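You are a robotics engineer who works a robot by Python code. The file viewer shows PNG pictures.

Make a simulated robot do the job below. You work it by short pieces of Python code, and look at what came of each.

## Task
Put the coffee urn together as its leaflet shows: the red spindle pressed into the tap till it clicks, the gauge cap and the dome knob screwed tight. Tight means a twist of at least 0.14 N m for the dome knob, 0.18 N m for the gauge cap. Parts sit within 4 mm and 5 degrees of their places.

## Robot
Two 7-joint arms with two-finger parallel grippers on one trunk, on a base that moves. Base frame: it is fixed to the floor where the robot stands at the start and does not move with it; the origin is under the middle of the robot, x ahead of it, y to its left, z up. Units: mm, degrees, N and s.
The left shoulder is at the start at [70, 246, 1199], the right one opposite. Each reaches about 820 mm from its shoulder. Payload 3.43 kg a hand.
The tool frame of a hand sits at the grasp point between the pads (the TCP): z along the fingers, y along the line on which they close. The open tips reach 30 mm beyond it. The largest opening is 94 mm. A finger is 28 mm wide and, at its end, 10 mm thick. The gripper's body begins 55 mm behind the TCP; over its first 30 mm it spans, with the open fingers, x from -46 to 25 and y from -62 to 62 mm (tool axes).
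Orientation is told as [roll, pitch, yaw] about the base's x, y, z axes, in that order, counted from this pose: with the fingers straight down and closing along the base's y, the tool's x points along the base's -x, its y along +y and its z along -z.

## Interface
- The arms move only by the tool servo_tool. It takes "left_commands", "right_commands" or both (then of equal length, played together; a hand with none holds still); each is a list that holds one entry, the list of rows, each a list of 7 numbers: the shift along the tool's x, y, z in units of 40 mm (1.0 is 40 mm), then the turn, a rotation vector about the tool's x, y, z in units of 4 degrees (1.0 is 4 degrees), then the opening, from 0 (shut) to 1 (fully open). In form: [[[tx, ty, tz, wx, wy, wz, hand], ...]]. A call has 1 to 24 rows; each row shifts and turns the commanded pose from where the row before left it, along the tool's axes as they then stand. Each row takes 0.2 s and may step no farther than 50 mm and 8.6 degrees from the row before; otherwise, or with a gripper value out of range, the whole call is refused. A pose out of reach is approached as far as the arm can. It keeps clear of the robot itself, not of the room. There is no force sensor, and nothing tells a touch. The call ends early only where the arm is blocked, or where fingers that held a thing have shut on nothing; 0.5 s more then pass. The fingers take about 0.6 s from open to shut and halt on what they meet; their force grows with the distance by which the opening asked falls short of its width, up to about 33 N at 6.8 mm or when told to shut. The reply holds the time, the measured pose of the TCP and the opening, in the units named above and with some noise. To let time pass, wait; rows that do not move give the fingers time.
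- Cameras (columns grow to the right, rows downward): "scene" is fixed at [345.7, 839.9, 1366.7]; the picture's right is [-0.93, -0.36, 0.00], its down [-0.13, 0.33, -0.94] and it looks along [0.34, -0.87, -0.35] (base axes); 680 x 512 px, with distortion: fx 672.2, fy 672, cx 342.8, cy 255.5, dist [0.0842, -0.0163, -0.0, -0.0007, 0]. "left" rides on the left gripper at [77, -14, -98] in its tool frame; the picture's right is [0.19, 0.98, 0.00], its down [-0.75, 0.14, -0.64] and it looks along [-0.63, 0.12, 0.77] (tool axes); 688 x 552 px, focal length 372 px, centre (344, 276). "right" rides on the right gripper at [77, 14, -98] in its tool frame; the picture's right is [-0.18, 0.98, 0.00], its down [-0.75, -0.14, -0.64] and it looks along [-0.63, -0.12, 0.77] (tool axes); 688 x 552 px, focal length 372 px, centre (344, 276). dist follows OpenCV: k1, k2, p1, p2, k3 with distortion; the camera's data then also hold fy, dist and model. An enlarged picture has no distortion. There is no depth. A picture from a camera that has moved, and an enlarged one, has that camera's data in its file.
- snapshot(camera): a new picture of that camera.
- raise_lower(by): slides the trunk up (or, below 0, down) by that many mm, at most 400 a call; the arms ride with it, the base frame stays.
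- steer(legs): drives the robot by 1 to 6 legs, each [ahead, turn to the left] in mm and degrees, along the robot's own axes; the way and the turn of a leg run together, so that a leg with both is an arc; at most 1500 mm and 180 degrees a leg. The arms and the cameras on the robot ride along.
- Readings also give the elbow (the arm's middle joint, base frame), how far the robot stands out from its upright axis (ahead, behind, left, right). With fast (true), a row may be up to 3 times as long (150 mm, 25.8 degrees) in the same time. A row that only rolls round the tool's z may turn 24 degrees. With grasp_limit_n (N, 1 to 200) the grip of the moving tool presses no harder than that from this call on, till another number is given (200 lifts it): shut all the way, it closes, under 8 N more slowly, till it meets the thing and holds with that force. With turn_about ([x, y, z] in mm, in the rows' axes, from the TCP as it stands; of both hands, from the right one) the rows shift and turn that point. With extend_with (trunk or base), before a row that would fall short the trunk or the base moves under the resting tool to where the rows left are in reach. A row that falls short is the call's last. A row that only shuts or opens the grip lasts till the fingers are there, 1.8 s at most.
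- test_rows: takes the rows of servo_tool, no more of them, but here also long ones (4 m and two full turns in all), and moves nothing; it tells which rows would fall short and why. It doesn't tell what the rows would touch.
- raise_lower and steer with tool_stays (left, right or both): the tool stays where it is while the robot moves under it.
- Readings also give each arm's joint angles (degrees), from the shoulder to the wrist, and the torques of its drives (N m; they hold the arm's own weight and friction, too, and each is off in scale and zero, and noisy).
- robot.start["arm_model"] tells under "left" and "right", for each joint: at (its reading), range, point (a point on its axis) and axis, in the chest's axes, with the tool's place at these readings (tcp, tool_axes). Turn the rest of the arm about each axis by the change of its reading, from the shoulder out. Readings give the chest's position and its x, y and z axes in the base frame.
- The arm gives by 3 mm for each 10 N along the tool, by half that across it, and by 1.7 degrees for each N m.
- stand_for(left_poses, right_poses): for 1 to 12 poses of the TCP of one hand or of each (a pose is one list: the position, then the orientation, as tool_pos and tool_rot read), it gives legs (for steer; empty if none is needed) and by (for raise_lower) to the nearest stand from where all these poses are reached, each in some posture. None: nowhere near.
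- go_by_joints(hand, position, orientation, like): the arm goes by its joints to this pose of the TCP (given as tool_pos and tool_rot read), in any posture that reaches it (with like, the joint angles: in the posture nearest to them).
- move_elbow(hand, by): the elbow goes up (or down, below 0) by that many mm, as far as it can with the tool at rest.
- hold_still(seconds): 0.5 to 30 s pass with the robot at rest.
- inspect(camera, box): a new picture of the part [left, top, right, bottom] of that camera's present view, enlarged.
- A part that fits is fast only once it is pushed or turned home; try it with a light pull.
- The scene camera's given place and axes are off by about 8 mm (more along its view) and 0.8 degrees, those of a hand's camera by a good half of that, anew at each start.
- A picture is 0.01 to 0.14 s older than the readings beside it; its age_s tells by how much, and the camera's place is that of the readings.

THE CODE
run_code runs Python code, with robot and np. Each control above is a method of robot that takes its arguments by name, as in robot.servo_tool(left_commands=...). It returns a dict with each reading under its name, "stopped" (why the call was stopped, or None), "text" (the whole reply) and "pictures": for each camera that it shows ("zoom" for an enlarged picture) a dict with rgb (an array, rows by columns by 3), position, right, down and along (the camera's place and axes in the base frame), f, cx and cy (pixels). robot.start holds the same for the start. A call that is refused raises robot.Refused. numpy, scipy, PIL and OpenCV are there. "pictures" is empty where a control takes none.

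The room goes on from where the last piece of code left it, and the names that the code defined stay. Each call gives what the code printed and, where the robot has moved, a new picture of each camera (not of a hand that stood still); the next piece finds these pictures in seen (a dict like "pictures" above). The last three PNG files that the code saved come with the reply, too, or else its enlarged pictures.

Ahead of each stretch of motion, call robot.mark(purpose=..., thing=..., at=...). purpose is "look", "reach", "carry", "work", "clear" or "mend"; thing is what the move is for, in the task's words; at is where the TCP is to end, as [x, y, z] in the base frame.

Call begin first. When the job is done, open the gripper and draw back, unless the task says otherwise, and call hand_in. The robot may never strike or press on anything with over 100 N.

Request:
begin()

```text
The code runs in /workdir/runs/start0.
clock: 0.0
left_tool_pos: [566.8, 154.8, 1198.6]
left_tool_rot: [0.0, -0.1, 0.0]
left_gripper_width: 93.8
left_joint angles: [144.1, 11.1, 31.0, 72.6, 3.0, -96.4, 54.8]
left_joint torques: [18.76, -0.11, 3.85, -8.6, 0.15, -0.01, 0.08]
left_elbow: [256.8, 288.2, 1417.2]
right_tool_pos: [352.6, -235.8, 1238.4]
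right_tool_rot: [0.0, 0.0, 0.0]
right_gripper_width: 94.0
right_joint angles: [166.1, 57.9, 48.9, 120.5, -5.3, -120.9, 92.9]
right_joint torques: [8.05, -5.02, 5.56, -4.79, 0.01, -0.01, 0.08]
right_elbow: [133.3, -478.9, 1361.5]
trunk travel left (down, up): [-779.0, 61.0]
robot x, y, heading: [1.0, -1.8, 0.2]
stands out: [626.0, 272.0, 360.0, 557.0]
chest position: [0.3, -0.3, 1199.0]
chest axes: [[1.0, 0.0, -0.0001], [0.0, 1.0, 0.0001], [0.0001, -0.0001, 1.0]]
at 0 s; pictures: scene, right, left
```

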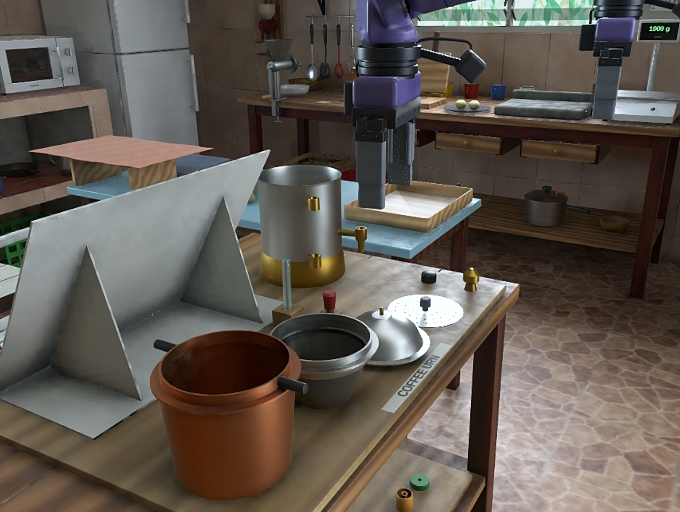

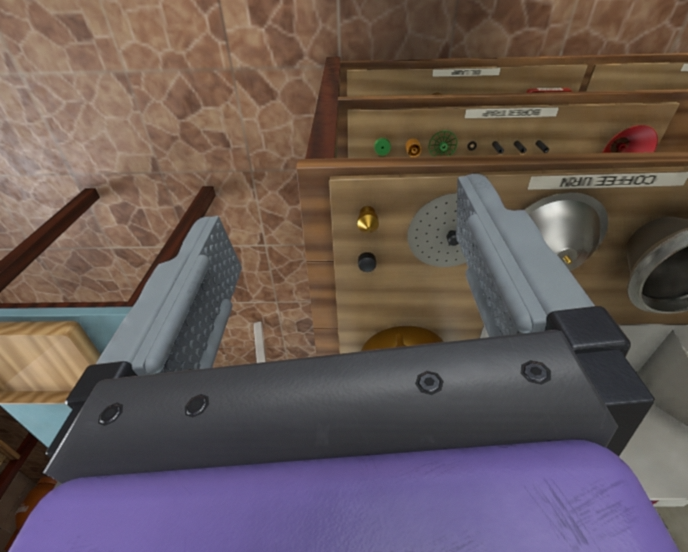

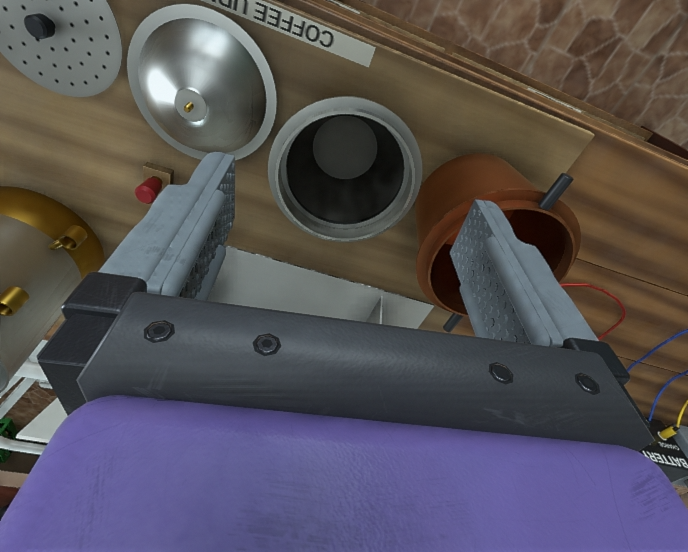

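```python
import json
print(robot.start.keys())
print(robot.start['text'])
print(json.dumps(robot.start['arm_model'], default=lambda o: o.tolist()))
for k,v in robot.start['pictures'].items():
    print(k, {a:(b if a!='rgb' else b.shape) for a,b in v.items()})
r=robot.inspect(camera='scene', box=[230,140,510,350])
r=robot.inspect(camera='scene', box=[0,130,340,450])
```

```text
dict_keys(['stopped', 'text', 'clock', 'left_tool_pos', 'left_tool_rot', 'left_gripper_width', 'left_joint angles', 'left_joint torques', 'left_elbow', 'right_tool_pos', 'right_tool_rot', 'right_gripper_width', 'right_joint angles', 'right_joint torques', 'right_elbow', 'trunk travel left (down, up)', 'robot x, y, heading', 'stands out', 'chest position', 'chest axes', 'pictures', 'arm_model'])
clock: 0.0
left_tool_pos: [566.8, 154.8, 1198.6]
left_tool_rot: [0.0, -0.1, 0.0]
left_gripper_width: 93.8
left_joint angles: [144.1, 11.1, 31.0, 72.6, 3.0, -96.4, 54.8]
left_joint torques: [18.76, -0.11, 3.85, -8.6, 0.15, -0.01, 0.08]
left_elbow: [256.8, 288.2, 1417.2]
right_tool_pos: [352.6, -235.8, 1238.4]
right_tool_rot: [0.0, 0.0, 0.0]
right_gripper_width: 94.0
right_joint angles: [166.1, 57.9, 48.9, 120.5, -5.3, -120.9, 92.9]
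right_joint torques: [8.05, -5.02, 5.56, -4.79, 0.01, -0.01, 0.08]
right_elbow: [133.3, -478.9, 1361.5]
trunk travel left (down, up): [-779.0, 61.0]
robot x, y, heading: [1.0, -1.8, 0.2]
stands out: [626.0, 272.0, 360.0, 557.0]
chest position: [0.3, -0.3, 1199.0]
chest axes: [[1.0, 0.0, -0.0001], [0.0, 1.0, 0.0001], [0.0001, -0.0001, 1.0]]
{"left": {"at": [144.12, 11.07, 31.0, 72.64, 3.02, -96.38, 54.8], "range": [[-66.0, 170.0], [-23.0, 147.0], [-147.0, 147.0], [2.0, 144.0], [-164.0, 164.0], [-164.0, 164.0], [-172.0, 172.0]], "point": [[69.8, 177.2, 0.1], [69.8, 246.4, 0.1], [119.8, 263.1, 69.1], [258.7, 287.0, 217.8], [363.5, 251.4, 226.3], [565.9, 154.7, 188.7], [566.0, 154.7, 133.7]], "axis": [[0.0, -1.0, 0.0001], [-0.8104, 0.0, 0.5859], [-0.575, -0.1921, -0.7953], [0.321, 0.8412, -0.4352], [-0.8899, 0.4252, 0.1655], [-0.7078, -0.4995, 0.4995], [-0.0013, 0.0005, 1.0]], "slides": [false, false, false, false, false, false, false], "tcp": [566.2, 154.6, -1.3], "tool_axes": [[-1.0, -0.0009, -0.0013], [-0.0009, 1.0, -0.0005], [0.0013, -0.0005, -1.0]]}, "right": {"at": [166.08, 57.87, 48.95, 120.46, -5.3, -120.94, 92.88], "range": [[-66.0, 170.0], [-23.0, 147.0], [-147.0, 147.0], [2.0, 144.0], [-164.0, 164.0], [-164.0, 164.0], [-172.0, 172.0]], "point": [[69.8, -177.0, 0.1], [69.8, -246.2, 0.1], [81.0, -319.7, 44.9], [130.3, -479.5, 163.3], [211.5, -412.1, 198.0], [351.9, -235.9, 229.1], [351.9, -235.8, 174.1]], "axis": [[0.0, -1.0, 0.0001], [0.9707, 0.0, -0.2405], [0.1279, -0.8468, 0.5163], [-0.5983, 0.3494, 0.7211], [0.617, 0.775, 0.1364], [0.8653, 0.0443, -0.4992], [0.0011, 0.0005, -1.0]], "slides": [false, false, false, false, false, false, false], "tcp": [352.1, -235.8, 39.1], "tool_axes": [[-1.0, -0.0006, -0.0011], [-0.0006, 1.0, 0.0005], [0.0011, 0.0005, -1.0]]}}
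scene {'position': array([ 345.7,  839.9, 1366.7]), 'right': array([-0.9324, -0.3613,  0.    ]), 'down': array([-0.1269,  0.3274, -0.9363]), 'along': array([ 0.3383, -0.8731, -0.3511]), 'f': 672.2, 'cx': 342.8, 'cy': 255.5, 'fy': 672.0, 'dist': array([ 0.0842, -0.0163, -0.    , -0.0007,  0.    ]), 'model': 'radial', 'age_s': 0.096, 'rgb': (512, 680, 3)}
right {'position': array([ 275.7, -222. , 1337.3]), 'right': array([0.1847, 0.9828, 0.0014]), 'down': array([ 0.7536, -0.1425,  0.6417]), 'along': array([ 0.6309, -0.1174, -0.767 ]), 'f': 372.1, 'cx': 344.0, 'cy': 276.0, 'age_s': 0.105, 'rgb': (552, 688, 3)}
left {'position': array([ 490. ,  140.8, 1295.3]), 'right': array([-1.850e-01,  9.827e-01,  4.000e-04]), 'down': array([0.7536, 0.1415, 0.642 ]), 'along': array([ 0.6308,  0.119 , -0.7668]), 'f': 372.1, 'cx': 344.0, 'cy': 276.0, 'age_s': 0.111, 'rgb': (552, 688, 3)}
at 0 s; pictures: 002_zoom.png, 003_zoom.png
```

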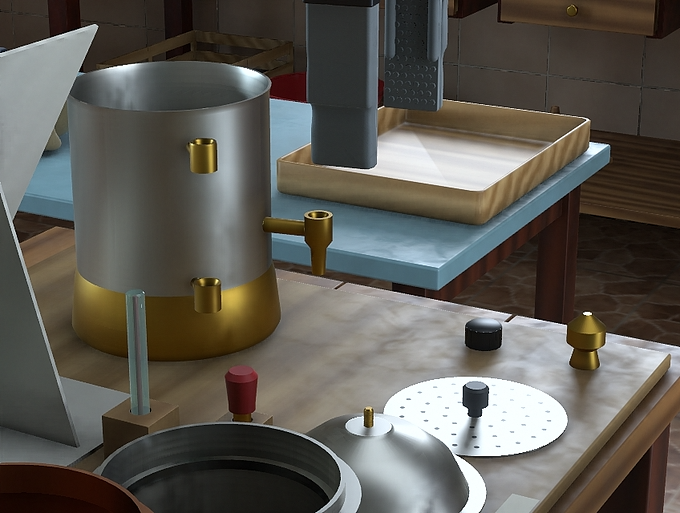

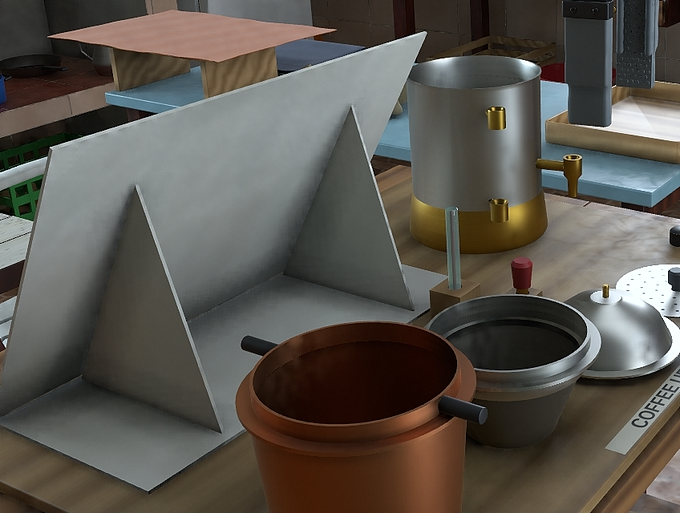

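```python
import cv2
from PIL import Image
from scipy.spatial.transform import Rotation as Rot
from scipy.optimize import least_squares
np.set_printoptions(precision=1, suppress=True, linewidth=160)
P0=robot.start['pictures']
def ray(p,u,v):
    f=p['f']; fy=p.get('fy',f)
    if 'dist' in p and p['dist'] is not None:
        K=np.array([[f,0,p['cx']],[0,fy,p['cy']],[0,0,1.]])
        x,y=cv2.undistortPoints(np.array([[[u,v]]],float),K,np.array(p['dist'],float))[0,0]
    else:
        x=(u-p['cx'])/f; y=(v-p['cy'])/fy
    d=np.array(p['along'])+x*np.array(p['right'])+y*np.array(p['down'])
    return np.array(p['position'],float), d/np.linalg.norm(d)
def proj(p,X):
    X=np.atleast_2d(np.array(X,float))-np.array(p['position'])
    z=X@np.array(p['along']); x=X@np.array(p['right'])/z; y=X@np.array(p['down'])/z
    if 'dist' in p and p['dist'] is not None:
        k1,k2,p1,p2,k3=p['dist']; r2=x*x+y*y; s=1+k1*r2+k2*r2**2+k3*r2**3
        x,y=x*s+2*p1*x*y+p2*(r2+2*x*x), y*s+p1*(r2+2*y*y)+2*p2*x*y
    return np.stack([p['cx']+p['f']*x,p['cy']+p.get('fy',p['f'])*y],1)
def tri(*obs):
    A=np.zeros((3,3));b=np.zeros(3);rs=[]
    for p,u,v in obs:
        o,d=ray(p,u,v);M=np.eye(3)-np.outer(d,d);A+=M;b+=M@o;rs.append((o,M))
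    X=np.linalg.solve(A,b)
    return X,[round(float(np.linalg.norm(M@(X-o))),1) for o,M in rs]
def onz(p,u,v,z):
    o,d=ray(p,u,v);return o+d*(z-o[2])/d[2]
S,L,R=P0['scene'],P0['left'],P0['right']
print('dome knob tip',tri((S,471.5,268),(R,367,220)))
print('gauge cap top',tri((S,429,273),(R,366,263)))
print('spreader knob',tri((S,426,299),(L,36,26),(R,453,238)))
print('lid stud top',tri((S,381,308),(L,187,108),(R,568,261)))
print('spindle top',tri((S,329,292),(L,145,194)))
print('handle end near',tri((S,303,387),(L,566,178)))
print('handle end far',tri((S,156,343),(L,448,328)))
def big(p,box,s=4,name='c.png'):
    im=Image.fromarray(p['rgb']).crop(box);im=im.resize((im.width*s,im.height*s),Image.LANCZOS);im.save(name)
r=robot.inspect(camera='left', box=[0,0,344,276])
r=robot.inspect(camera='left', box=[250,80,600,360])
r=robot.inspect(camera='right', box=[320,150,688,400])
```

```text
dome knob tip (array([ 524.1, -238.6,  939.8]), [4.2, 4.2])
gauge cap top (array([ 603.7, -250.9,  916.9]), [0.2, 0.2])
spreader knob (array([ 579.4, -122.3,  917.4]), [7.3, 11.8, 7.1])
lid stud top (array([611.2,  14.8, 958.1]), [5.6, 11.0, 8.7])
spindle top (array([700.9, -22. , 957.6]), [1.2, 1.2])
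handle end near (array([ 582.7,  334.1, 1024.3]), [0.5, 0.5])
handle end far (array([ 766.6,  307.6, 1022.7]), [0.7, 0.7])
at 0 s; pictures: 004_zoom.png, 005_zoom.png, 006_zoom.png
```

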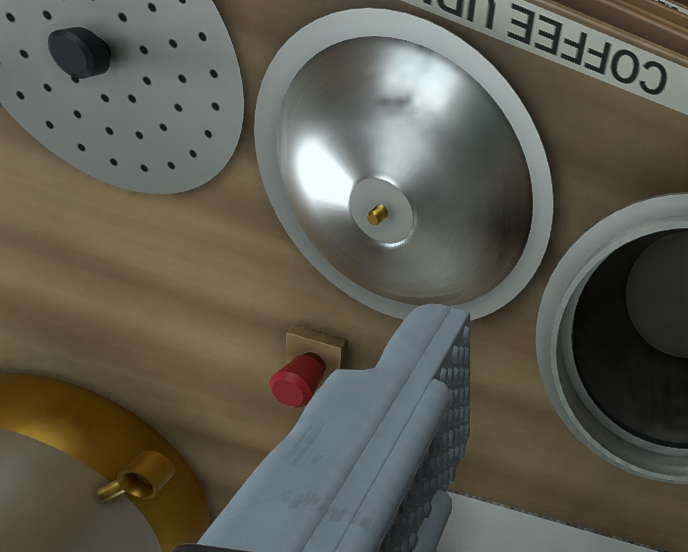

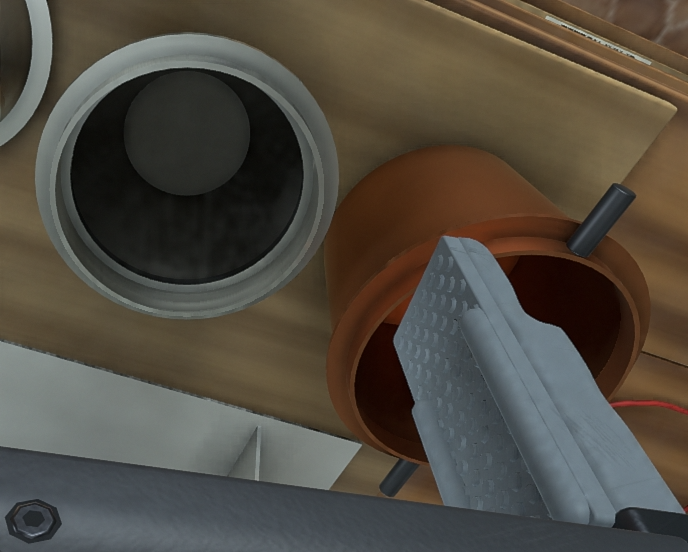

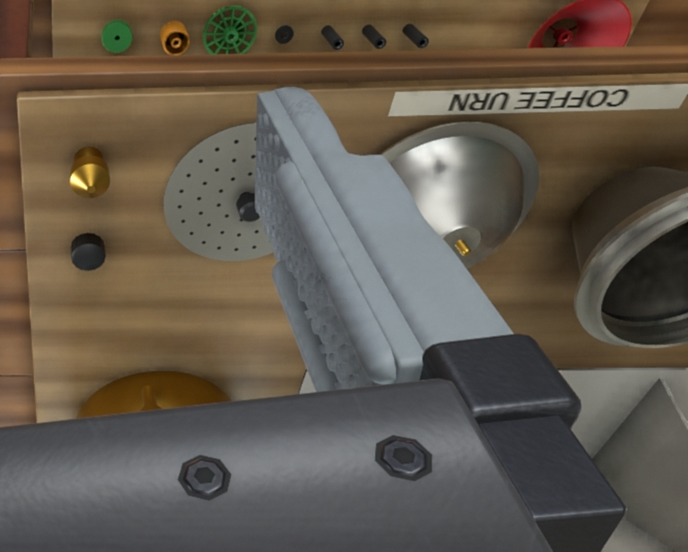

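```python
print('stand base corner',tri((S,94,438),(L,434,305)))
print('board corner near -y',tri((S,505,285),(R,330,176)))
for z in (880,890,900):
    print(z,'stand corner',onz(S,94,438,z),onz(L,434,305,z),'board',onz(S,505,285,z),onz(R,330,176,z),onz(L,594,134,z), 'stand far corner',onz(S,283,301,z),onz(R,484,328,z))
z=890
for nm,uv in dict(tri1=(141,400),tri1b=(49,367),tri2=(262,322),tri2b=(181,299),panelfoot=(0,390)).items():
    print(nm,onz(S,*uv,z))
def ony(p,u,v,y):
    o,d=ray(p,u,v);return o+d*(y-o[1])/d[1]
for y in (280,300,320): print(ony(S,31,222,y))
for y in (-60,-80,-100): print(ony(S,270,150,y))
print('urn base', onz(S,303,286,890), onz(S,259,268,890), onz(S,345,268,890))
```

```text
stand base corner (array([838.3, 339.6, 907.4]), [0.5, 0.5])
board corner near -y (array([ 472.4, -275.8,  903.3]), [1.8, 1.8])
880 stand corner [866.8 310.2 880. ] [863.6 353.9 880. ] board [ 480.7 -334.1  880. ] [ 480.8 -278.5  880. ] [579.9 438.6 880. ] stand far corner [ 830.2 -121.8  880. ] [820.1 -64.9 880. ]
890 stand corner [856.1 321.1 890. ] [854.6 348.8 890. ] board [ 478. -310.  890.] [ 476.3 -277.3  890. ] [577.7 431.4 890. ] stand far corner [ 820.3 -102.   890. ] [808.2 -68.4 890. ]
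900 stand corner [845.4 332.  900. ] [845.7 343.6 900. ] board [ 475.2 -285.8  900. ] [ 471.9 -276.   900. ] [575.6 424.2 900. ] stand far corner [810.3 -82.3 900. ] [796.3 -71.8 900. ]
tri1 [855.2 236.6 890. ]
tri1b [1025.1  211.   890. ]
tri2 [816.  -17.1 890. ]
tri2b [986.9 -47.2 890. ]
panelfoot [1039.9  278.5  890. ]
[ 940.3  280.  1130.8]
[ 919.1  300.  1139.2]
[ 897.8  320.  1147.7]
[ 812.   -60.  1158.8]
[ 822.4  -80.  1154.1]
[ 832.8 -100.  1149.5]
urn base [ 815.3 -173.7  890. ] [ 930.4 -223.5  890. ] [ 776.3 -283.2  890. ]
at 0 s; pictures: none, as the robot has not moved
```

```python
print('table corner',tri((S,520,285),(R,298,162)))
for z in (890,):
    print(onz(R,298,160,z),onz(R,688,154,z),onz(L,688,157,z),onz(L,320,0,z))
print('leg foot',onz(R,328,58,0),onz(R,340,58,0))
print('blue table', tri((S,411,257),(R,135,310)), onz(R,210,188,0), onz(R,92,190,0))
print('tap top',onz(S,361,228.5,1000),onz(S,361,228.5,990))
print('upper fitting',tri((S,314,198.5),(L,3,305)),'lower',tri((S,315,256),(L,72,240)))
for pose in ([835,-225,1230,0,0,0],[835,-225,1100,0,0,0],[950,-225,1100,0,0,0],[900,100,1100,0,0,0],[1000,100,1100,0,0,0]):
    r=robot.stand_for(right_poses=[pose]); print(pose,r['text'] if r else r)
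```

```text
table corner (array([ 451.2, -312.3,  892.5]), [1.3, 1.3])
[ 448.3 -311.9  890. ] [529.8 162.  890. ] [581.2 550.5 890. ] [517.3 124.7 890. ]
leg foot [ 488.  -311.1    0. ] [ 495. -274.    0.]
blue table (array([ 788. , -809.2,  726.5]), [0.8, 0.8]) [ 837.5 -858.6    0. ] [  759.7 -1316.7     0. ]
tap top [ 717.9 -208.2 1000. ] [ 728.  -236.8  990. ]
upper fitting (array([ 754.3,  -94.5, 1078. ]), [2.6, 2.6]) lower (array([752.3, -89.6, 984.5]), [1.9, 1.9])
[835, -225, 1230, 0, 0, 0] legs: [[225.0, 0.0], [0.0, 30.0]]
by: 0.0
[835, -225, 1100, 0, 0, 0] legs: [[225.0, 0.0], [0.0, 15.0]]
by: 0.0
[950, -225, 1100, 0, 0, 0] legs: [[225.0, 0.0], [0.0, 60.0]]
by: 0.0
[900, 100, 1100, 0, 0, 0] legs: [[0.0, 45.0], [318.2, 0.0], [0.0, -15.0]]
by: 0.0
[1000, 100, 1100, 0, 0, 0] legs: [[0.0, 33.7], [270.4, 0.0], [0.0, 26.3]]
by: 0.0
at 0 s; pictures: scene
```

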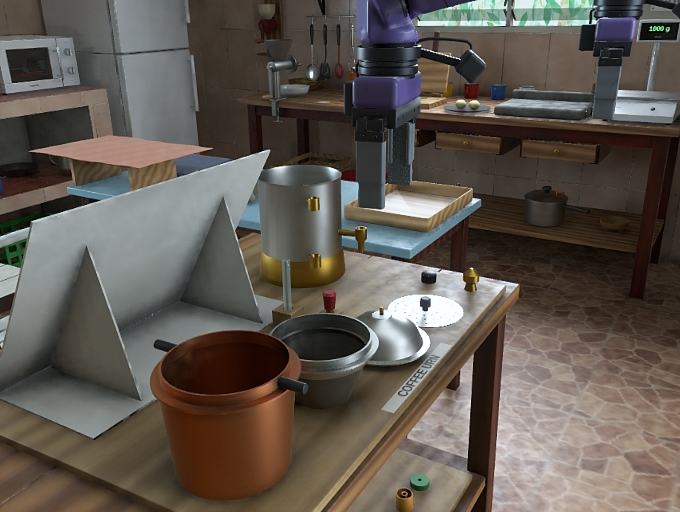

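```python
AM=robot.start['arm_model']
R0=np.diag([-1.,1,-1])
def rpy2R(rpy): return Rot.from_euler('xyz',rpy,degrees=True).as_matrix()@R0
def R2rpy(M): return Rot.from_matrix(M@R0.T).as_euler('xyz',degrees=True)
def fk(h,q,allp=False):
    m=AM[h];Rm=np.eye(3);t=np.zeros(3);pts=[]
    for i in range(7):
        p=np.array(m['point'][i]);a=np.array(m['axis'][i]);a=a/np.linalg.norm(a)
        pts.append(Rm@p+t)
        th=np.radians(q[i]-m['at'][i]);Kx=np.array([[0,-a[2],a[1]],[a[2],0,-a[0]],[-a[1],a[0],0]])
        Ri=np.eye(3)+np.sin(th)*Kx+(1-np.cos(th))*Kx@Kx
        t=Rm@(p-Ri@p)+t;Rm=Rm@Ri
    X=Rm@np.array(m['tcp'])+t; A=Rm@np.array(m['tool_axes']).T
    return (X,A,pts) if allp else (X,A)
def legs2pose(legs,x=0,y=0,h=0):
    for a,t in legs:
        if abs(t)<1e-6: x+=a*np.cos(np.radians(h));y+=a*np.sin(np.radians(h))
        else:
            r=a/np.radians(t);x+=r*(np.sin(np.radians(h+t))-np.sin(np.radians(h)));y+=r*(-np.cos(np.radians(h+t))+np.cos(np.radians(h)))
        h+=t
    return x,y,h
nT=np.array([np.cos(np.radians(9)),-np.sin(np.radians(9))]);dT=nT@[450,-312]
seenp=set()
for hand in('left','right'):
  for y in range(-500,801,100):
    for x in (880,960,1040):
        xx=x+y*0.158
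        r=robot.stand_for(**{hand+'_poses':[[xx,y,1100,0,0,0]]})
        if r and r.get('legs') is not None:
            p=tuple(np.round(legs2pose(r['legs'])))
            seenp.add(p)
for p in sorted(seenp,key=lambda p:dT-nT@p[:2]): print(p,round(dT-nT@p[:2]))
```

```text
(np.float64(525.0), np.float64(-675.0), np.float64(60.0)) -131
(np.float64(525.0), np.float64(-675.0), np.float64(-15.0)) -131
(np.float64(525.0), np.float64(-675.0), np.float64(0.0)) -131
(np.float64(450.0), np.float64(-675.0), np.float64(0.0)) -57
(np.float64(375.0), np.float64(-600.0), np.float64(60.0)) 29
(np.float64(375.0), np.float64(-600.0), np.float64(30.0)) 29
(np.float64(375.0), np.float64(-600.0), np.float64(0.0)) 29
(np.float64(375.0), np.float64(-600.0), np.float64(15.0)) 29
(np.float64(300.0), np.float64(-600.0), np.float64(0.0)) 103
(np.float64(225.0), np.float64(-75.0), np.float64(-60.0)) 259
(np.float64(225.0), np.float64(-75.0), np.float64(-30.0)) 259
(np.float64(225.0), np.float64(-75.0), np.float64(15.0)) 259
(np.float64(225.0), np.float64(-75.0), np.float64(30.0)) 259
(np.float64(375.0), np.float64(900.0), np.float64(-60.0)) 264
(np.float64(375.0), np.float64(900.0), np.float64(15.0)) 264
(np.float64(375.0), np.float64(900.0), np.float64(30.0)) 264
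(np.float64(300.0), np.float64(450.0), np.float64(15.0)) 267
(np.float64(300.0), np.float64(450.0), np.float64(30.0)) 267
(np.float64(300.0), np.float64(450.0), np.float64(60.0)) 267
(np.float64(300.0), np.float64(450.0), np.float64(-60.0)) 267
(np.float64(300.0), np.float64(450.0), np.float64(-30.0)) 267
(np.float64(225.0), np.float64(0.0), np.float64(-60.0)) 271
(np.float64(225.0), np.float64(0.0), np.float64(-30.0)) 271
(np.float64(225.0), np.float64(0.0), np.float64(15.0)) 271
(np.float64(225.0), np.float64(0.0), np.float64(30.0)) 271
(np.float64(225.0), np.float64(0.0), np.float64(60.0)) 271
(np.float64(374.0), np.float64(975.0), np.float64(60.0)) 276
(np.float64(300.0), np.float64(525.0), np.float64(60.0)) 279
(np.float64(300.0), np.float64(525.0), np.float64(-90.0)) 279
(np.float64(300.0), np.float64(525.0), np.float64(-60.0)) 279
(np.float64(300.0), np.float64(525.0), np.float64(30.0)) 279
(np.float64(225.0), np.float64(75.0), np.float64(30.0)) 283
(np.float64(225.0), np.float64(75.0), np.float64(60.0)) 283
(np.float64(225.0), np.float64(75.0), np.float64(-60.0)) 283
(np.float64(300.0), np.float64(600.0), np.float64(60.0)) 291
(np.float64(300.0), np.float64(600.0), np.float64(-60.0)) 291
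(np.float64(225.0), np.float64(150.0), np.float64(60.0)) 295
(np.float64(225.0), np.float64(150.0), np.float64(-60.0)) 295
(np.float64(300.0), np.float64(675.0), np.float64(60.0)) 303
(np.float64(225.0), np.float64(225.0), np.float64(30.0)) 306
(np.float64(225.0), np.float64(225.0), np.float64(-60.0)) 306
(np.float64(150.0), np.float64(-150.0), np.float64(-60.0)) 322
(np.float64(150.0), np.float64(-75.0), np.float64(-60.0)) 333
at 0 s; pictures: scene
```

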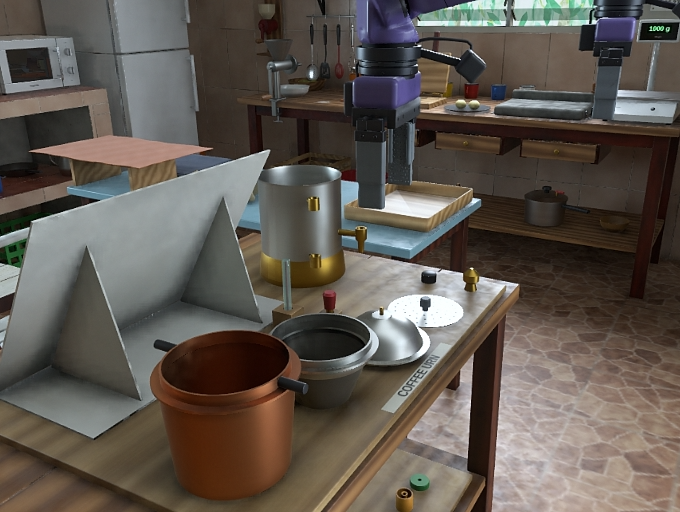

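```python
from scipy.spatial.transform import Slerp
ST={'r':robot.start}
LOG=[]
def upd(r,show=True):
    ST['r']=r;LOG.append(r)
    if show:
        print('stopped:',r['stopped'],'t',r['clock'])
        for h in('left','right'):
            if h+'_tool_pos' in r: print(h,r[h+'_tool_pos'],r[h+'_tool_rot'],'w',r[h+'_gripper_width'],'q',r[h+'_joint angles'],'tq',r[h+'_joint torques'])
    return r
robot.mark(purpose='reach',thing='coffee urn and its leaflet',at=[808,11,1256])
r=upd(robot.raise_lower(by=57))
r=upd(robot.steer(legs=[[221,-12]]))
print(r['text'])
```

```text
stopped: None t 1.3
left [566.7, 153.0, 1254.2] [0.0, 0.0, 0.1] w 93.8 q [144.1, 11.0, 31.0, 72.7, 3.0, -96.4, 54.8] tq [18.93, 1.06, 3.57, -9.03, 0.18, -0.07, 0.12]
right [353.4, -235.2, 1294.5] [0.0, 0.0, 0.0] w 94.0 q [166.1, 57.9, 48.9, 120.6, -5.4, -120.8, 92.9] tq [8.63, -5.53, 5.65, -5.08, 0.08, -0.12, 0.1]
stopped: None t 3.8
left [807.6, 12.3, 1256.9] [0.1, 0.0, -11.9] w 93.8 q [144.1, 11.0, 31.0, 72.6, 3.1, -96.4, 54.8] tq [19.31, 0.83, 3.63, -8.29, 0.09, 0.14, 0.0]
right [516.0, -326.9, 1294.8] [-0.1, -0.2, -11.9] w 94.0 q [166.2, 57.9, 48.9, 120.5, -5.3, -120.9, 92.8] tq [7.48, -5.44, 5.71, -4.6, -0.08, 0.01, 0.04]
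clock: 3.8
left_tool_pos: [807.6, 12.3, 1256.9]
left_tool_rot: [0.1, 0.0, -11.9]
left_gripper_width: 93.8
left_joint angles: [144.1, 11.0, 31.0, 72.6, 3.1, -96.4, 54.8]
left_joint torques: [19.31, 0.83, 3.63, -8.29, 0.09, 0.14, 0.0]
left_elbow: [531.6, 206.1, 1474.1]
right_tool_pos: [516.0, -326.9, 1294.8]
right_tool_rot: [-0.1, -0.2, -11.9]
right_gripper_width: 94.0
right_joint angles: [166.2, 57.9, 48.9, 120.5, -5.3, -120.9, 92.8]
right_joint torques: [7.48, -5.44, 5.71, -4.6, -0.08, 0.01, 0.04]
right_elbow: [250.2, -518.8, 1419.8]
trunk travel left (down, up): [-837.0, 3.0]
robot x, y, heading: [218.5, -22.8, -12.1]
stands out: [625.0, 272.0, 360.0, 557.0]
chest position: [220.9, -22.1, 1255.7]
chest axes: [[0.9785, -0.2063, 0.001], [0.2063, 0.9785, -0.0002], [-0.0009, 0.0004, 1.0]]
at 4 s; pictures: scene, right, left
```

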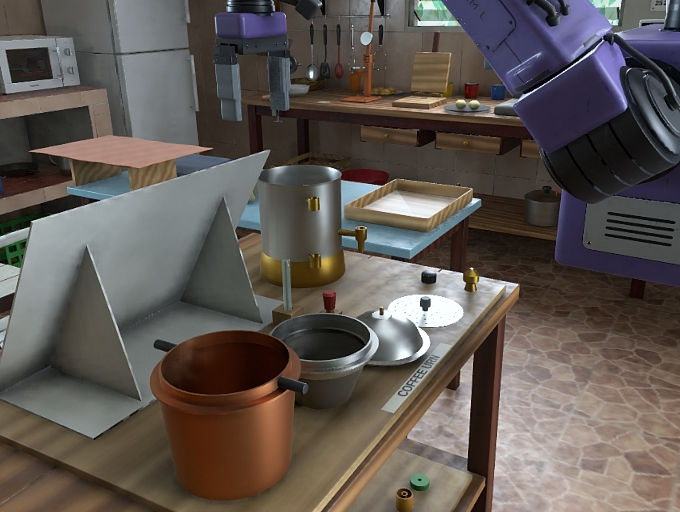

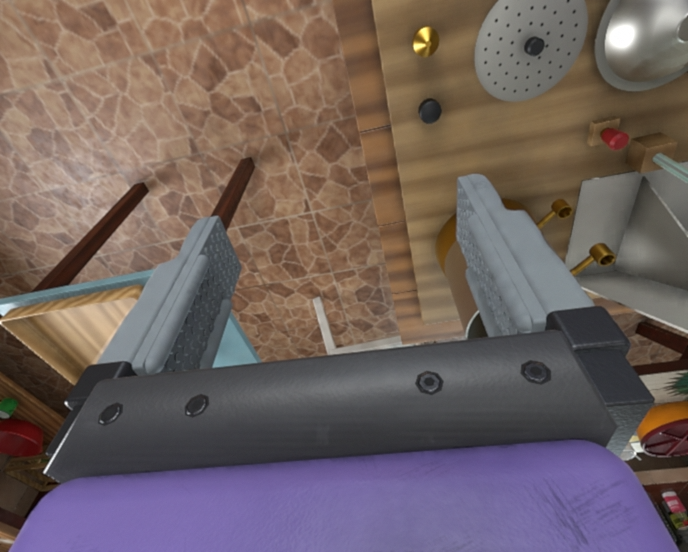

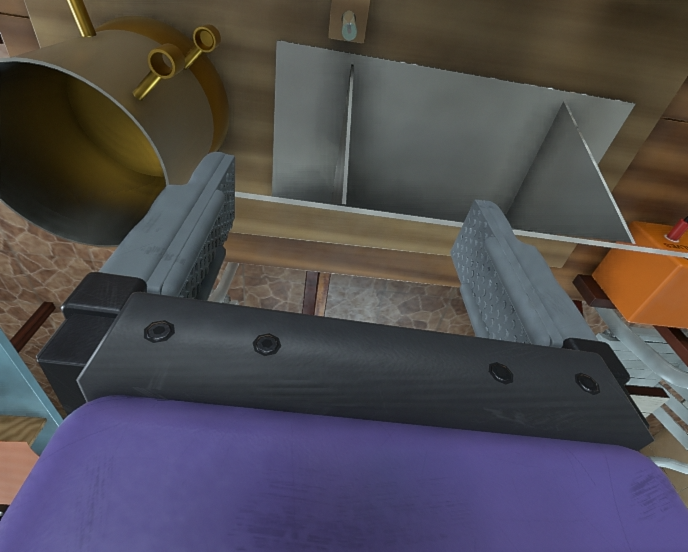

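```python
P1=dict(seen)
PIC={}
def zoom(cam,box,name):
    r=robot.inspect(camera=cam,box=[int(b) for b in box]);PIC[name]=r['pictures']['zoom'];PIC[name]['cam']=cam;return PIC[name]
z=zoom('left',[110,0,250,112],'L1fit')
z=zoom('right',[520,110,688,290],'R1fit')
z=zoom('right',[395,0,605,150],'R1small')
print({a:(b if a!='rgb' else b.shape) for a,b in z.items()})
r=robot.snapshot(camera='left');print(r.keys());print(r['text'])
```

```text
{'position': array([ 442.4, -296. , 1393.1]), 'right': array([0.4, 0.9, 0. ]), 'down': array([ 0.7, -0.3,  0.6]), 'along': array([ 0.6, -0.2, -0.8]), 'f': 1219.0, 'cx': -167.1, 'cy': 904.2, 'age_s': 0.11, 'rgb': (552, 688, 3), 'cam': 'right'}
dict_keys(['stopped', 'text', 'taken', 'pictures'])
taken
at 4 s; pictures: 101_zoom.png, 102_zoom.png, 103_zoom.png
```

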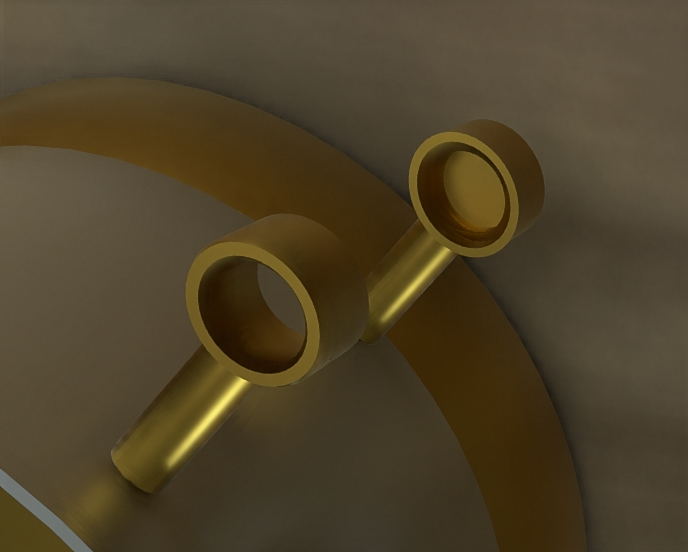

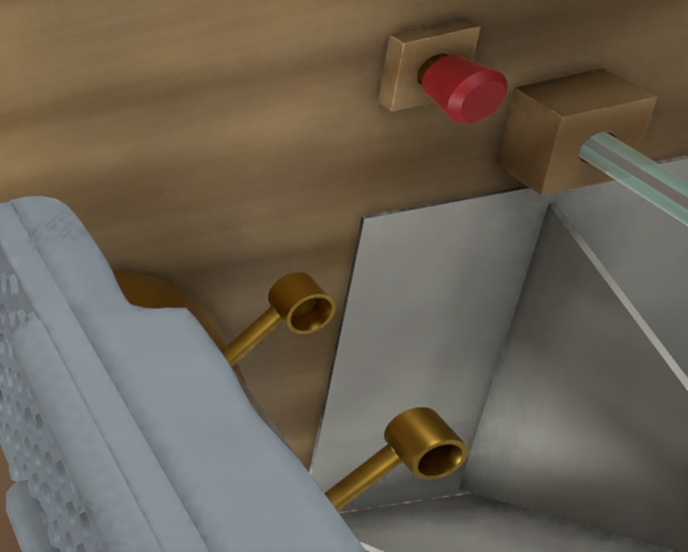

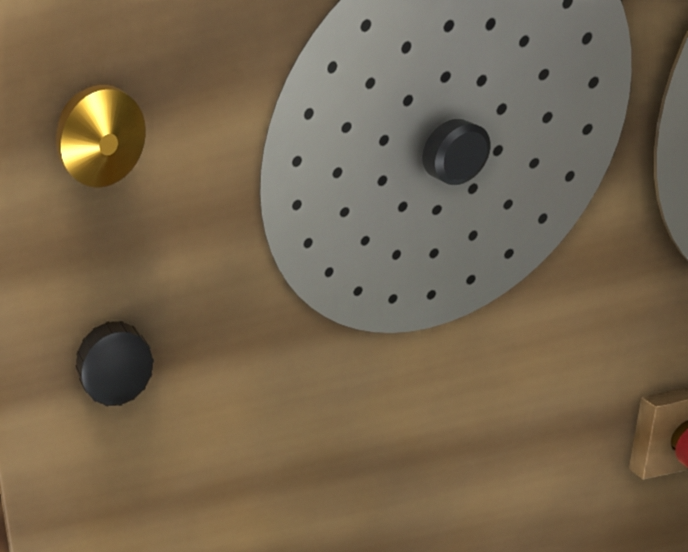

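```python
np.set_printoptions(precision=2, suppress=True, linewidth=160)
for i in range(5):
    p=robot.snapshot(camera='left')['pictures']['left'];print(p['position'],np.array(p['along'])*1000,np.array(p['right'])*1000)
print(P1['left']['position'],PIC['L1fit']['position'],P1['right']['position'],PIC['R1fit']['position'])
zoom('left',[290,0,410,96],'L1tube')
zoom('left',[0,0,300,250],'L1urn')
zoom('scene',[270,180,390,280],'S_fit')
zoom('scene',[400,255,500,335],'S_small')
zoom('scene',[260,250,380,340],'S_tube')
```

```text
[ 728.3   13.7 1353.2] [ 643.6  -15.  -765.2] [ 21.3 999.8  -1.8]
[ 728.3   13.7 1353.2] [ 643.6  -15.  -765.2] [ 21.3 999.8  -1.8]
[ 728.3   13.7 1353.2] [ 643.6  -15.  -765.2] [ 21.3 999.8  -1.8]
[ 728.3   13.7 1353.2] [ 643.6  -15.  -765.2] [ 21.3 999.8  -1.8]
[ 728.3   13.7 1353.2] [ 643.6  -15.  -765.2] [ 21.3 999.8  -1.8]
[ 728.3   13.7 1353.2] [ 728.3   13.7 1353.2] [ 442.4 -296.  1393.1] [ 442.4 -296.  1393.1]
at 4 s; pictures: 112_zoom.png, 113_zoom.png, 114_zoom.png
```

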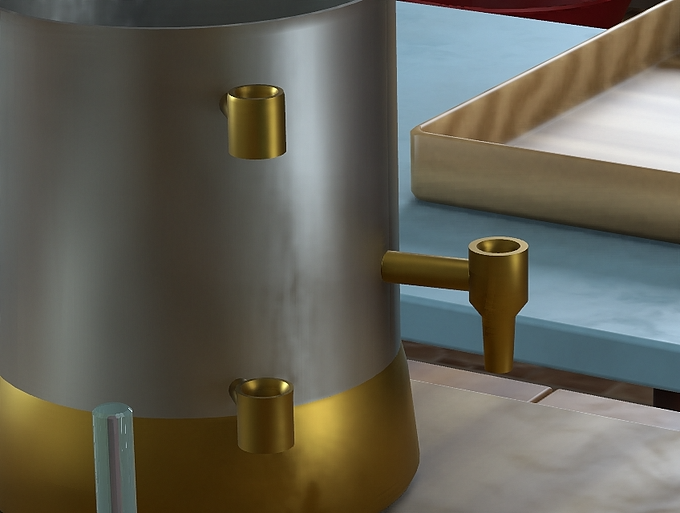

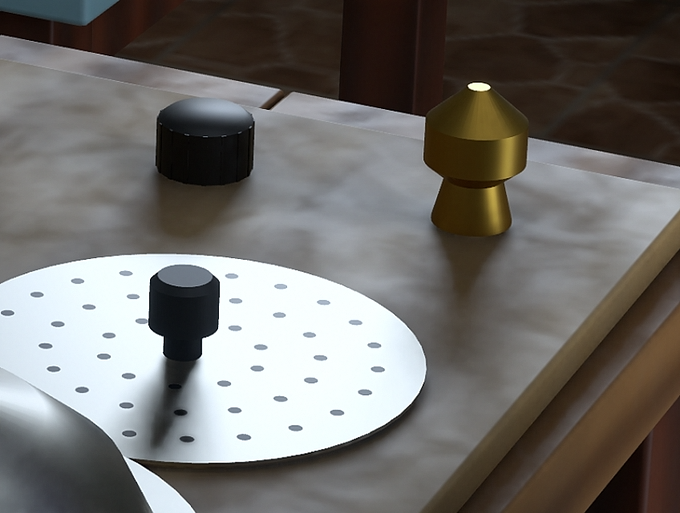

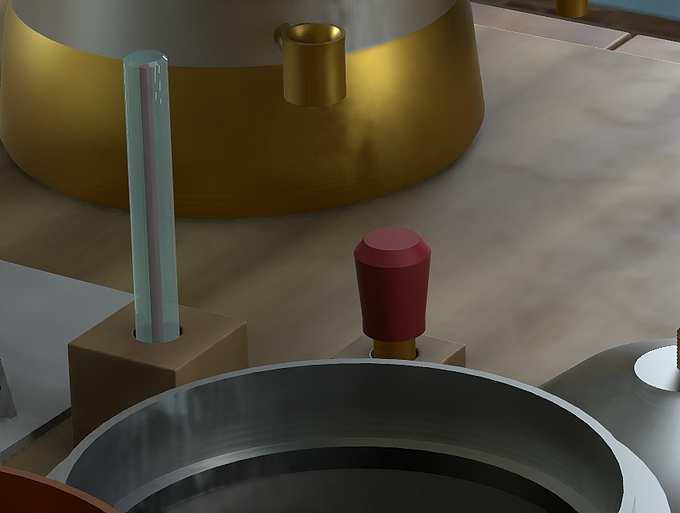

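```python
np.set_printoptions(precision=1, suppress=True, linewidth=160)
L1,R1=P1['left'],P1['right']
print(tri((S,94,438),(L1,635,103),(L,434,305)),tri((L1,277,41),(PIC['R1fit'],363,218)))
print('top -y', tri((S,270,150),(PIC['R1fit'],360,545)))
for zz in (1140,1150): print(onz(L1,235,196,zz),onz(L1,688,254,zz),onz(S,270,150,zz),onz(S,31,222,zz))
def cur(h):
    r=ST['r'];return np.array(r[h+'_tool_pos'],float),rpy2R(r[h+'_tool_rot'])
GR={'left':1.0,'right':1.0}
def asR(o): 
    o=np.array(o,float);return o if o.shape==(3,3) else rpy2R(o)
def path(p0,Ra,g0,wps,n=None,v=40.,w=8.0,blend=30.,ease=True):
    """wps: list of (pos,rot,opening mm or None). returns list of (p,R,g) at row times, corners rounded, eased"""
    ps=[np.array(p0,float)];Rs=[Ra];gs=[g0]
    for wp in wps:
        ps.append(np.array(wp[0],float));Rs.append(Rs[-1] if wp[1] is None else asR(wp[1]));gs.append(gs[-1] if len(wp)<3 or wp[2] is None else wp[2]/94.)
    T=[0]
    for i in range(1,len(ps)):
        a=np.degrees(Rot.from_matrix(Rs[i-1].T@Rs[i]).magnitude())
        vi=wps[i-1][3] if len(wps[i-1])>3 else v
        T.append(T[-1]+max(np.linalg.norm(ps[i]-ps[i-1])/vi,a/w,0.02))
    T=np.array(T);ps=np.array(ps);sl=Slerp(T,Rot.from_matrix(Rs))
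    def pos(t):
        p=np.array([np.interp(t,T,ps[:,k]) for k in range(3)])
        for i in range(1,len(T)-1):
            l0=np.linalg.norm(ps[i]-ps[i-1]);l1=np.linalg.norm(ps[i+1]-ps[i])
            if l0<1e-6 or l1<1e-6: continue
            f0=min(.5,blend/l0);f1=min(.5,blend/l1)
            ta=T[i]-f0*(T[i]-T[i-1]);tb=T[i]+f1*(T[i+1]-T[i])
            if ta<t<tb:
                s=(t-ta)/(tb-ta);A=ps[i]+f0*(ps[i-1]-ps[i]);B=ps[i]+f1*(ps[i+1]-ps[i])
                p=(1-s)**2*A+2*s*(1-s)*ps[i]+s*s*B
        return p
    if n is None: n=int(np.ceil(T[-1]+(1.3 if ease else 0)))
    wt=np.ones(n)
    if ease and n>=3:
        wt[0]=.55;wt[-1]=.4
        if n>=5: wt[-2]=.8
    ts=np.clip(np.cumsum(wt)/wt.sum()*T[-1],0,T[-1])
    return [(pos(t),sl(t).as_matrix(),float(np.clip(np.interp(t,T,gs),0,1))) for t in ts]
def torows(p0,Ra,poses):
    rows=[]
    for p,Rb,g in poses:
        d=Ra.T@(p-p0)/40.;wv=np.degrees(Rot.from_matrix(Ra.T@Rb).as_rotvec())/4.
        rows.append([float(x) for x in (*d,*wv,g)]);p0,Ra=p,Rb
    return rows
def plan(h,wps,start=None,**k):
    p0,Ra=start if start is not None else cur(h)
    return torows(p0,Ra,path(p0,Ra,GR[h],wps,**k))
def test(h,wps,**k):
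    rows=plan(h,wps,**k);r=robot.test_rows(**{h+'_commands':[rows[:24]]});print(len(rows),'rows:',r['text']);return r
def run(h,rows,show=True):
    for i in range(0,len(rows),24):
        r=upd(robot.servo_tool(**{h+'_commands':[rows[i:i+24]]},**ST.pop('kw',{})),False);GR[h]=rows[min(i+23,len(rows)-1)][6]
        if r['stopped']: break
    if show: print(h,len(rows),'rows; stopped:',r['stopped'],'t',r['clock'],r[h+'_tool_pos'],r[h+'_tool_rot'],'w',r[h+'_gripper_width'],'\n  q',r[h+'_joint angles'],'tq',r[h+'_joint torques'])
    return r
def go(h,wps,**k): return run(h,plan(h,wps,**k))
CAM={'left':dict(t=np.array([77,-14,-98.])),'right':dict(t=np.array([77,14,-98.]))}
for h,pp in(('left',L),('right',R)):
    Rt=rpy2R(robot.start[h+'_tool_rot']);M=Rt.T@np.array([pp['right'],pp['down'],pp['along']]).T
    print(h,Rt.T@(pp['position']-robot.start[h+'_tool_pos']),M.T*1000)
    p,Rt=cur(h);pp=P1[h];M2=Rt.T@np.array([pp['right'],pp['down'],pp['along']]).T;print(Rt.T@(pp['position']-p),M2.T*1000)
    CAM[h]['R']=Rot.from_matrix([M,M2]).mean().as_matrix()
def vcam(h,p,Rt):
    Rt=asR(Rt);M=Rt@CAM[h]['R'];return dict(position=np.array(p)+Rt@CAM[h]['t'],right=M[:,0],down=M[:,1],along=M[:,2],f=372.1,cx=344.,cy=276.)
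```

```text
(array([847.5, 338.6, 903.5]), [6.2, 8.9, 5.6]) (array([795.1, -64.3, 888.3]), [6.3, 6.3])
top -y (array([ 831.1, -149.5, 1108.6]), [39.7, 39.7])
[ 839.9  -58.2 1140. ] [ 892.   254.8 1140. ] [ 854.1 -141.2 1140. ] [ 917.1  301.8 1140. ]
[ 834.7  -54.8 1150. ] [ 884.3  243.5 1150. ] [ 831.7  -97.9 1150. ] [ 891.9  325.5 1150. ]
left [ 76.6 -14.  -96.8] [[ 185.   982.7   -0.7]
 [-754.7  141.5 -640.7]
 [-629.5  119.   767.9]]
[ 77.9 -14.8 -96.3] [[ 185.3  982.7    3.5]
 [-751.9  144.  -643.4]
 [-632.9  116.7  765.4]]
right [ 76.9  13.8 -98.9] [[-184.7  982.8   -1.4]
 [-753.6 -142.5 -641.7]
 [-630.9 -117.4  767. ]]
[ 78.   14.9 -98.6] [[-184.7  982.8   -1.9]
 [-754.7 -143.  -640.4]
 [-629.6 -116.9  768.1]]
at 4 s; pictures: none, as the robot has not moved
```

```python
MASK={'left':np.zeros((552,688),np.uint8),'right':np.zeros((552,688),np.uint8)}
cv2.fillPoly(MASK['left'],[np.array([(0,552),(0,520),(60,415),(38,355),(68,285),(100,270),(165,185),(188,183),(207,152),(236,155),(236,215),(212,298),(472,335),(450,250),(475,200),(497,203),(515,238),(540,250),(578,338),(612,345),(632,380),(688,500),(688,552)])],1)
cv2.fillPoly(MASK['right'],[np.array([(10,552),(50,480),(45,465),(68,400),(88,365),(100,362),(150,270),(178,255),(197,220),(220,215),(242,268),(213,368),(485,335),(456,230),(458,178),(485,174),(506,208),(528,210),(592,308),(622,315),(655,400),(625,455),(688,550)])],1)
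def chest():
    r=ST['r'];return np.array(r['chest position'],float),np.array(r['chest axes'],float).T
def wristdist(h,p,Rt):
    c,A=chest();sh=c+A@np.array(AM[h]['point'][1]);return np.linalg.norm(np.array(p)-190*asR(Rt)[:,2]-sh)
print(wristdist('left',*cur('left')), np.linalg.norm(fk('left',[90,0,0,2,0,0,0],True)[2][5]-AM['left']['point'][1]),np.linalg.norm(fk('left',[90,0,0,20,0,0,0],True)[2][5]-AM['left']['point'][1]))
A_=np.array([829,-95,1150.]);B_=np.array([895,322,1150.]);D_=np.array([125*nT[0],125*nT[1],-247])
G=np.array([A_+(B_-A_)*a+D_*b for a in np.linspace(.02,.98,16) for b in np.linspace(.03,.97,10)])
nP=np.cross(B_-A_,D_);nP/=np.linalg.norm(nP);nP*=np.sign(nP[2])
def vis(h,p,Rt,X):
    c=vcam(h,p,Rt);uv=proj(c,X);ok=(uv[:,0]>2)&(uv[:,0]<685)&(uv[:,1]>2)&(uv[:,1]<549)&((np.atleast_2d(X)-c['position'])@c['along']>0)
    ok[ok]=MASK[h][uv[ok,1].astype(int),uv[ok,0].astype(int)]==0
    return ok,c,uv
rng=np.random.default_rng(0);res=[]
for i in range(60000):
    p=np.array([rng.uniform(800,1100),rng.uniform(-100,420),rng.uniform(1215,1450)]);yaw=rng.uniform(-200,-60)
    Rt=Rot.from_rotvec(np.radians([rng.uniform(-40,40),rng.uniform(-60,30),0])).as_matrix()@rpy2R([0,0,yaw])
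    if wristdist('left',p,Rt)>610: continue
    ok,c,uv=vis('left',p,Rt,G);d=c['position']-G;cs=(d@nP)/np.linalg.norm(d,axis=1)
    res.append((ok.mean()*min(cs.mean(),.6)**.7,ok.mean(),cs.mean(),p,R2rpy(Rt),yaw,c['position']))
res.sort(key=lambda a:-a[0])
for a in res[:12]: print(np.round(a[:3],2).tolist(),a[3],a[4],round(a[5]),a[6])
print()
for a in [a for a in res if a[5]>-120][:6]: print(np.round(a[:3],2).tolist(),a[3],a[4],round(a[5]),a[6])
```

```text
540.5301324030887 624.9274141710738 624.8763687483505
code10:23: RuntimeWarning: invalid value encountered in scalar power
  res.append((ok.mean()*min(cs.mean(),.6)**.7,ok.mean(),cs.mean(),p,R2rpy(Rt),yaw,c['position']))
[0.45, 0.81, 0.43] [ 880.7   91.9 1414.1] [-40.6  16.2 154.2] -200 [ 903.2   22.  1515.8]
[0.44, 0.68, 0.54] [ 889.9  119.8 1221.7] [-13.7   1.1 177.3] -183 [ 964.4  106.6 1321.7]
[0.4, 0.84, 0.35] [ 854.4  144.2 1448.2] [  0.8  31.6 162.4] -198 [ 872.6  154.5 1571.8]
[0.4, 0.94, 0.3] [ 825.1   68.  1433. ] [  -9.8   35.6 -137. ] -134 [ 830.8   69.4 1558.3]
[0.4, 0.76, 0.4] [ 892.    20.3 1367.9] [ -21.2   41.8 -171.1] -163 [ 888.7   -2.9 1491.1]
[0.35, 0.77, 0.32] [ 910.   337.8 1333.6] [ -0.8  34.  171.7] -188 [ 920.6  349.  1458.1]
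[0.3, 0.88, 0.22] [ 835.7  122.  1361.6] [   8.9   41.9 -143.7] -147 [ 813.9  142.  1483.4]
[0.3, 0.64, 0.34] [ 912.4  146.1 1265.9] [  37.7   17.7 -144.1] -150 [ 913.1  234.4 1355. ]
[0.29, 0.52, 0.44] [ 974.5  322.8 1247.6] [ -1.7  32.2 170.9] -189 [ 988.8  331.8 1371.9]
[0.29, 0.88, 0.21] [ 822.6  -86.8 1265.6] [-30.9  44.2 166.3] -181 [ 805.4 -122.  1384.7]
[0.28, 0.76, 0.24] [ 814.6  241.2 1442.6] [-31.7  33.1 159.3] -191 [ 814.5  198.9 1560.6]
[0.27, 0.96, 0.16] [ 834.6  248.  1216.6] [   9.4   25.1 -172.3] -174 [ 860.   281.6 1334.7]

[0.23, 0.65, 0.22] [ 935.8  310.7 1431.4] [ 37.3  13.7 -69. ] -74 [ 849.   339.9 1517.1]
[0.22, 0.4, 0.43] [ 967.5  101.4 1361.6] [  35.     3.3 -116.1] -117 [ 938.7  196.4 1438.2]
[0.21, 0.34, 0.52] [1008.8   70.6 1256.2] [  32.2   -2.3 -106.2] -106 [ 969.7  165.2 1328.5]
[0.18, 0.31, 0.47] [1006.5  102.2 1246.7] [ 31.5   6.7 -97.1] -99 [ 952.2  177.2 1331.4]
[0.18, 0.45, 0.27] [ 851.9  204.9 1440.2] [  2.   39.3 -99. ] -100 [ 834.4  205.6 1564.4]
[0.17, 0.72, 0.13] [ 801.9  275.  1374. ] [   2.3   16.5 -107.7] -108 [ 798.8  324.5 1489.2]
at 4 s; pictures: none, as the robot has not moved
```

```python
c,A=chest();sh=c+A@np.array(AM['left']['point'][1]);res=[]
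for i in range(20000):
    az=np.radians(rng.uniform(-30,15));el=np.radians(rng.uniform(12,35));yaw=rng.uniform(-200,-165)
    wr=sh+612*np.array([np.cos(el)*np.cos(az),np.cos(el)*np.sin(az),np.sin(el)])
    Rt=Rot.from_rotvec(np.radians([rng.uniform(-25,25),rng.uniform(-15,35),0])).as_matrix()@rpy2R([0,0,yaw])
    if Rt[:,2]@(wr-sh)/612<np.cos(np.radians(122)): continue
    p=wr+190*Rt[:,2]
    if p[2]<1215: continue
    ok,cm,uv=vis('left',p,Rt,G);d=cm['position']-G;cs=(d@nP)/np.linalg.norm(d,axis=1)
    res.append((ok.mean()*min(cs.mean(),.55)**.5,ok.mean(),cs.mean(),p,R2rpy(Rt),yaw,cm['position']))
res.sort(key=lambda a:-a[0])
for a in res[:10]: print(np.round(a[:3],2).tolist(),a[3],a[4],round(a[5]),a[6])
a=res[0];ok,cm,uv=vis('left',a[3],a[4],G)
im=np.dstack([MASK['left']*100]*3).astype(np.uint8)
for u in uv: cv2.circle(im,(int(u[0]),int(u[1])),3,(255,255,0),-1)
Image.fromarray(im).save('v.png')
```

```text
[0.72, 0.98, 0.55] [ 910.    94.9 1314.6] [ -4.1   6.2 167.5] -192 [ 975.9   87.5 1421. ]
[0.72, 0.99, 0.53] [ 907.7  139.6 1341.7] [ -6.8   6.4 164.8] -195 [ 971.5  124.7 1448.6]
[0.72, 0.99, 0.53] [ 907.8  123.  1341. ] [-10.4   6.8 165.5] -194 [ 969.5  103.  1448.3]
[0.72, 0.99, 0.52] [ 898.7   82.2 1342.3] [-16.4   5.3 159.8] -199 [ 957.2   45.6 1447. ]
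[0.72, 0.98, 0.54] [ 899.6   63.2 1326.5] [ -3.8   6.8 164.5] -195 [ 964.    53.1 1433.6]
[0.72, 0.97, 0.55] [ 922.3  157.2 1296.3] [ 20.8   9.2 165.2] -197 [ 994.7  187.7 1394.2]
[0.72, 0.97, 0.56] [ 912.3  100.4 1299.8] [-20.1   5.5 171.5] -188 [ 975.9   70.1 1403.6]
[0.72, 0.97, 0.55] [ 922.8  177.7 1304.4] [ -4.3   5.2 168.1] -192 [ 990.3  170.3 1409.8]
[0.72, 0.99, 0.53] [ 903.2  115.6 1341. ] [-12.3   6.  167.1] -192 [ 966.1   93.8 1447.3]
[0.72, 0.97, 0.55] [ 912.4  134.6 1317.6] [ -0.8   5.5 165.9] -194 [ 980.7  130.5 1422.7]
at 4 s; pictures: v.png
```

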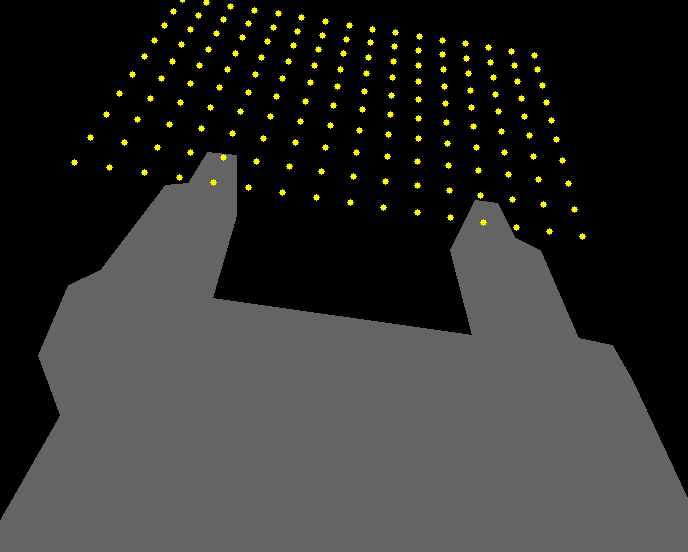

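```python
wps=[([860,70,1292],[0,3,-103]),([910,125,1322],[-3,5.5,166])]
rows=plan('left',wps,w=8.2);print(len(rows),np.abs(np.array(rows)).max(0), max(np.linalg.norm(np.array(rows)[:,3:6],axis=1))*4)
test('left',wps,w=8.2);
```

```text
24 [0.2 0.2 0.1 0.1 0.1 2.  1. ] 7.999073034272421
24 rows: every row is in reach
at 4 s; pictures: scene
```

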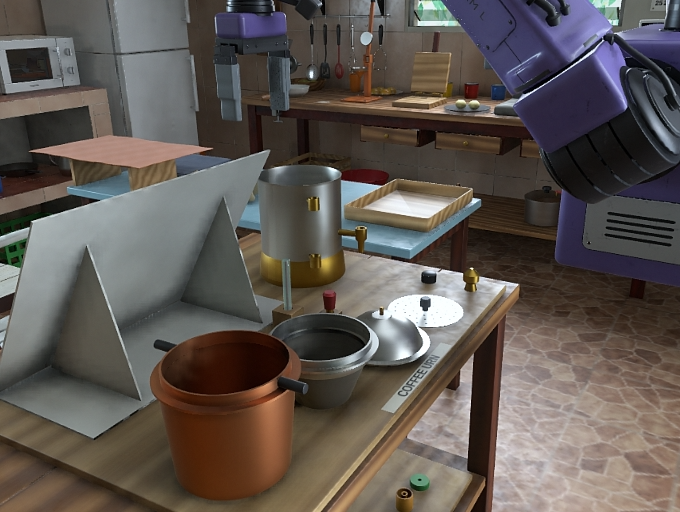

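```python
robot.mark(purpose='look',thing='leaflet',at=[910,125,1322])
r=run('left',rows)
```

```text
left 24 rows; stopped: None t 9.2 [911.7, 124.2, 1318.7] [-3.0, 5.3, 166.2] w 93.8 
  q [119.2, 22.1, 75.7, 36.8, -26.4, -133.3, -119.4] tq [22.71, -3.16, 4.79, -1.56, 0.06, 0.09, 0.11]
at 9 s; pictures: scene, left
```

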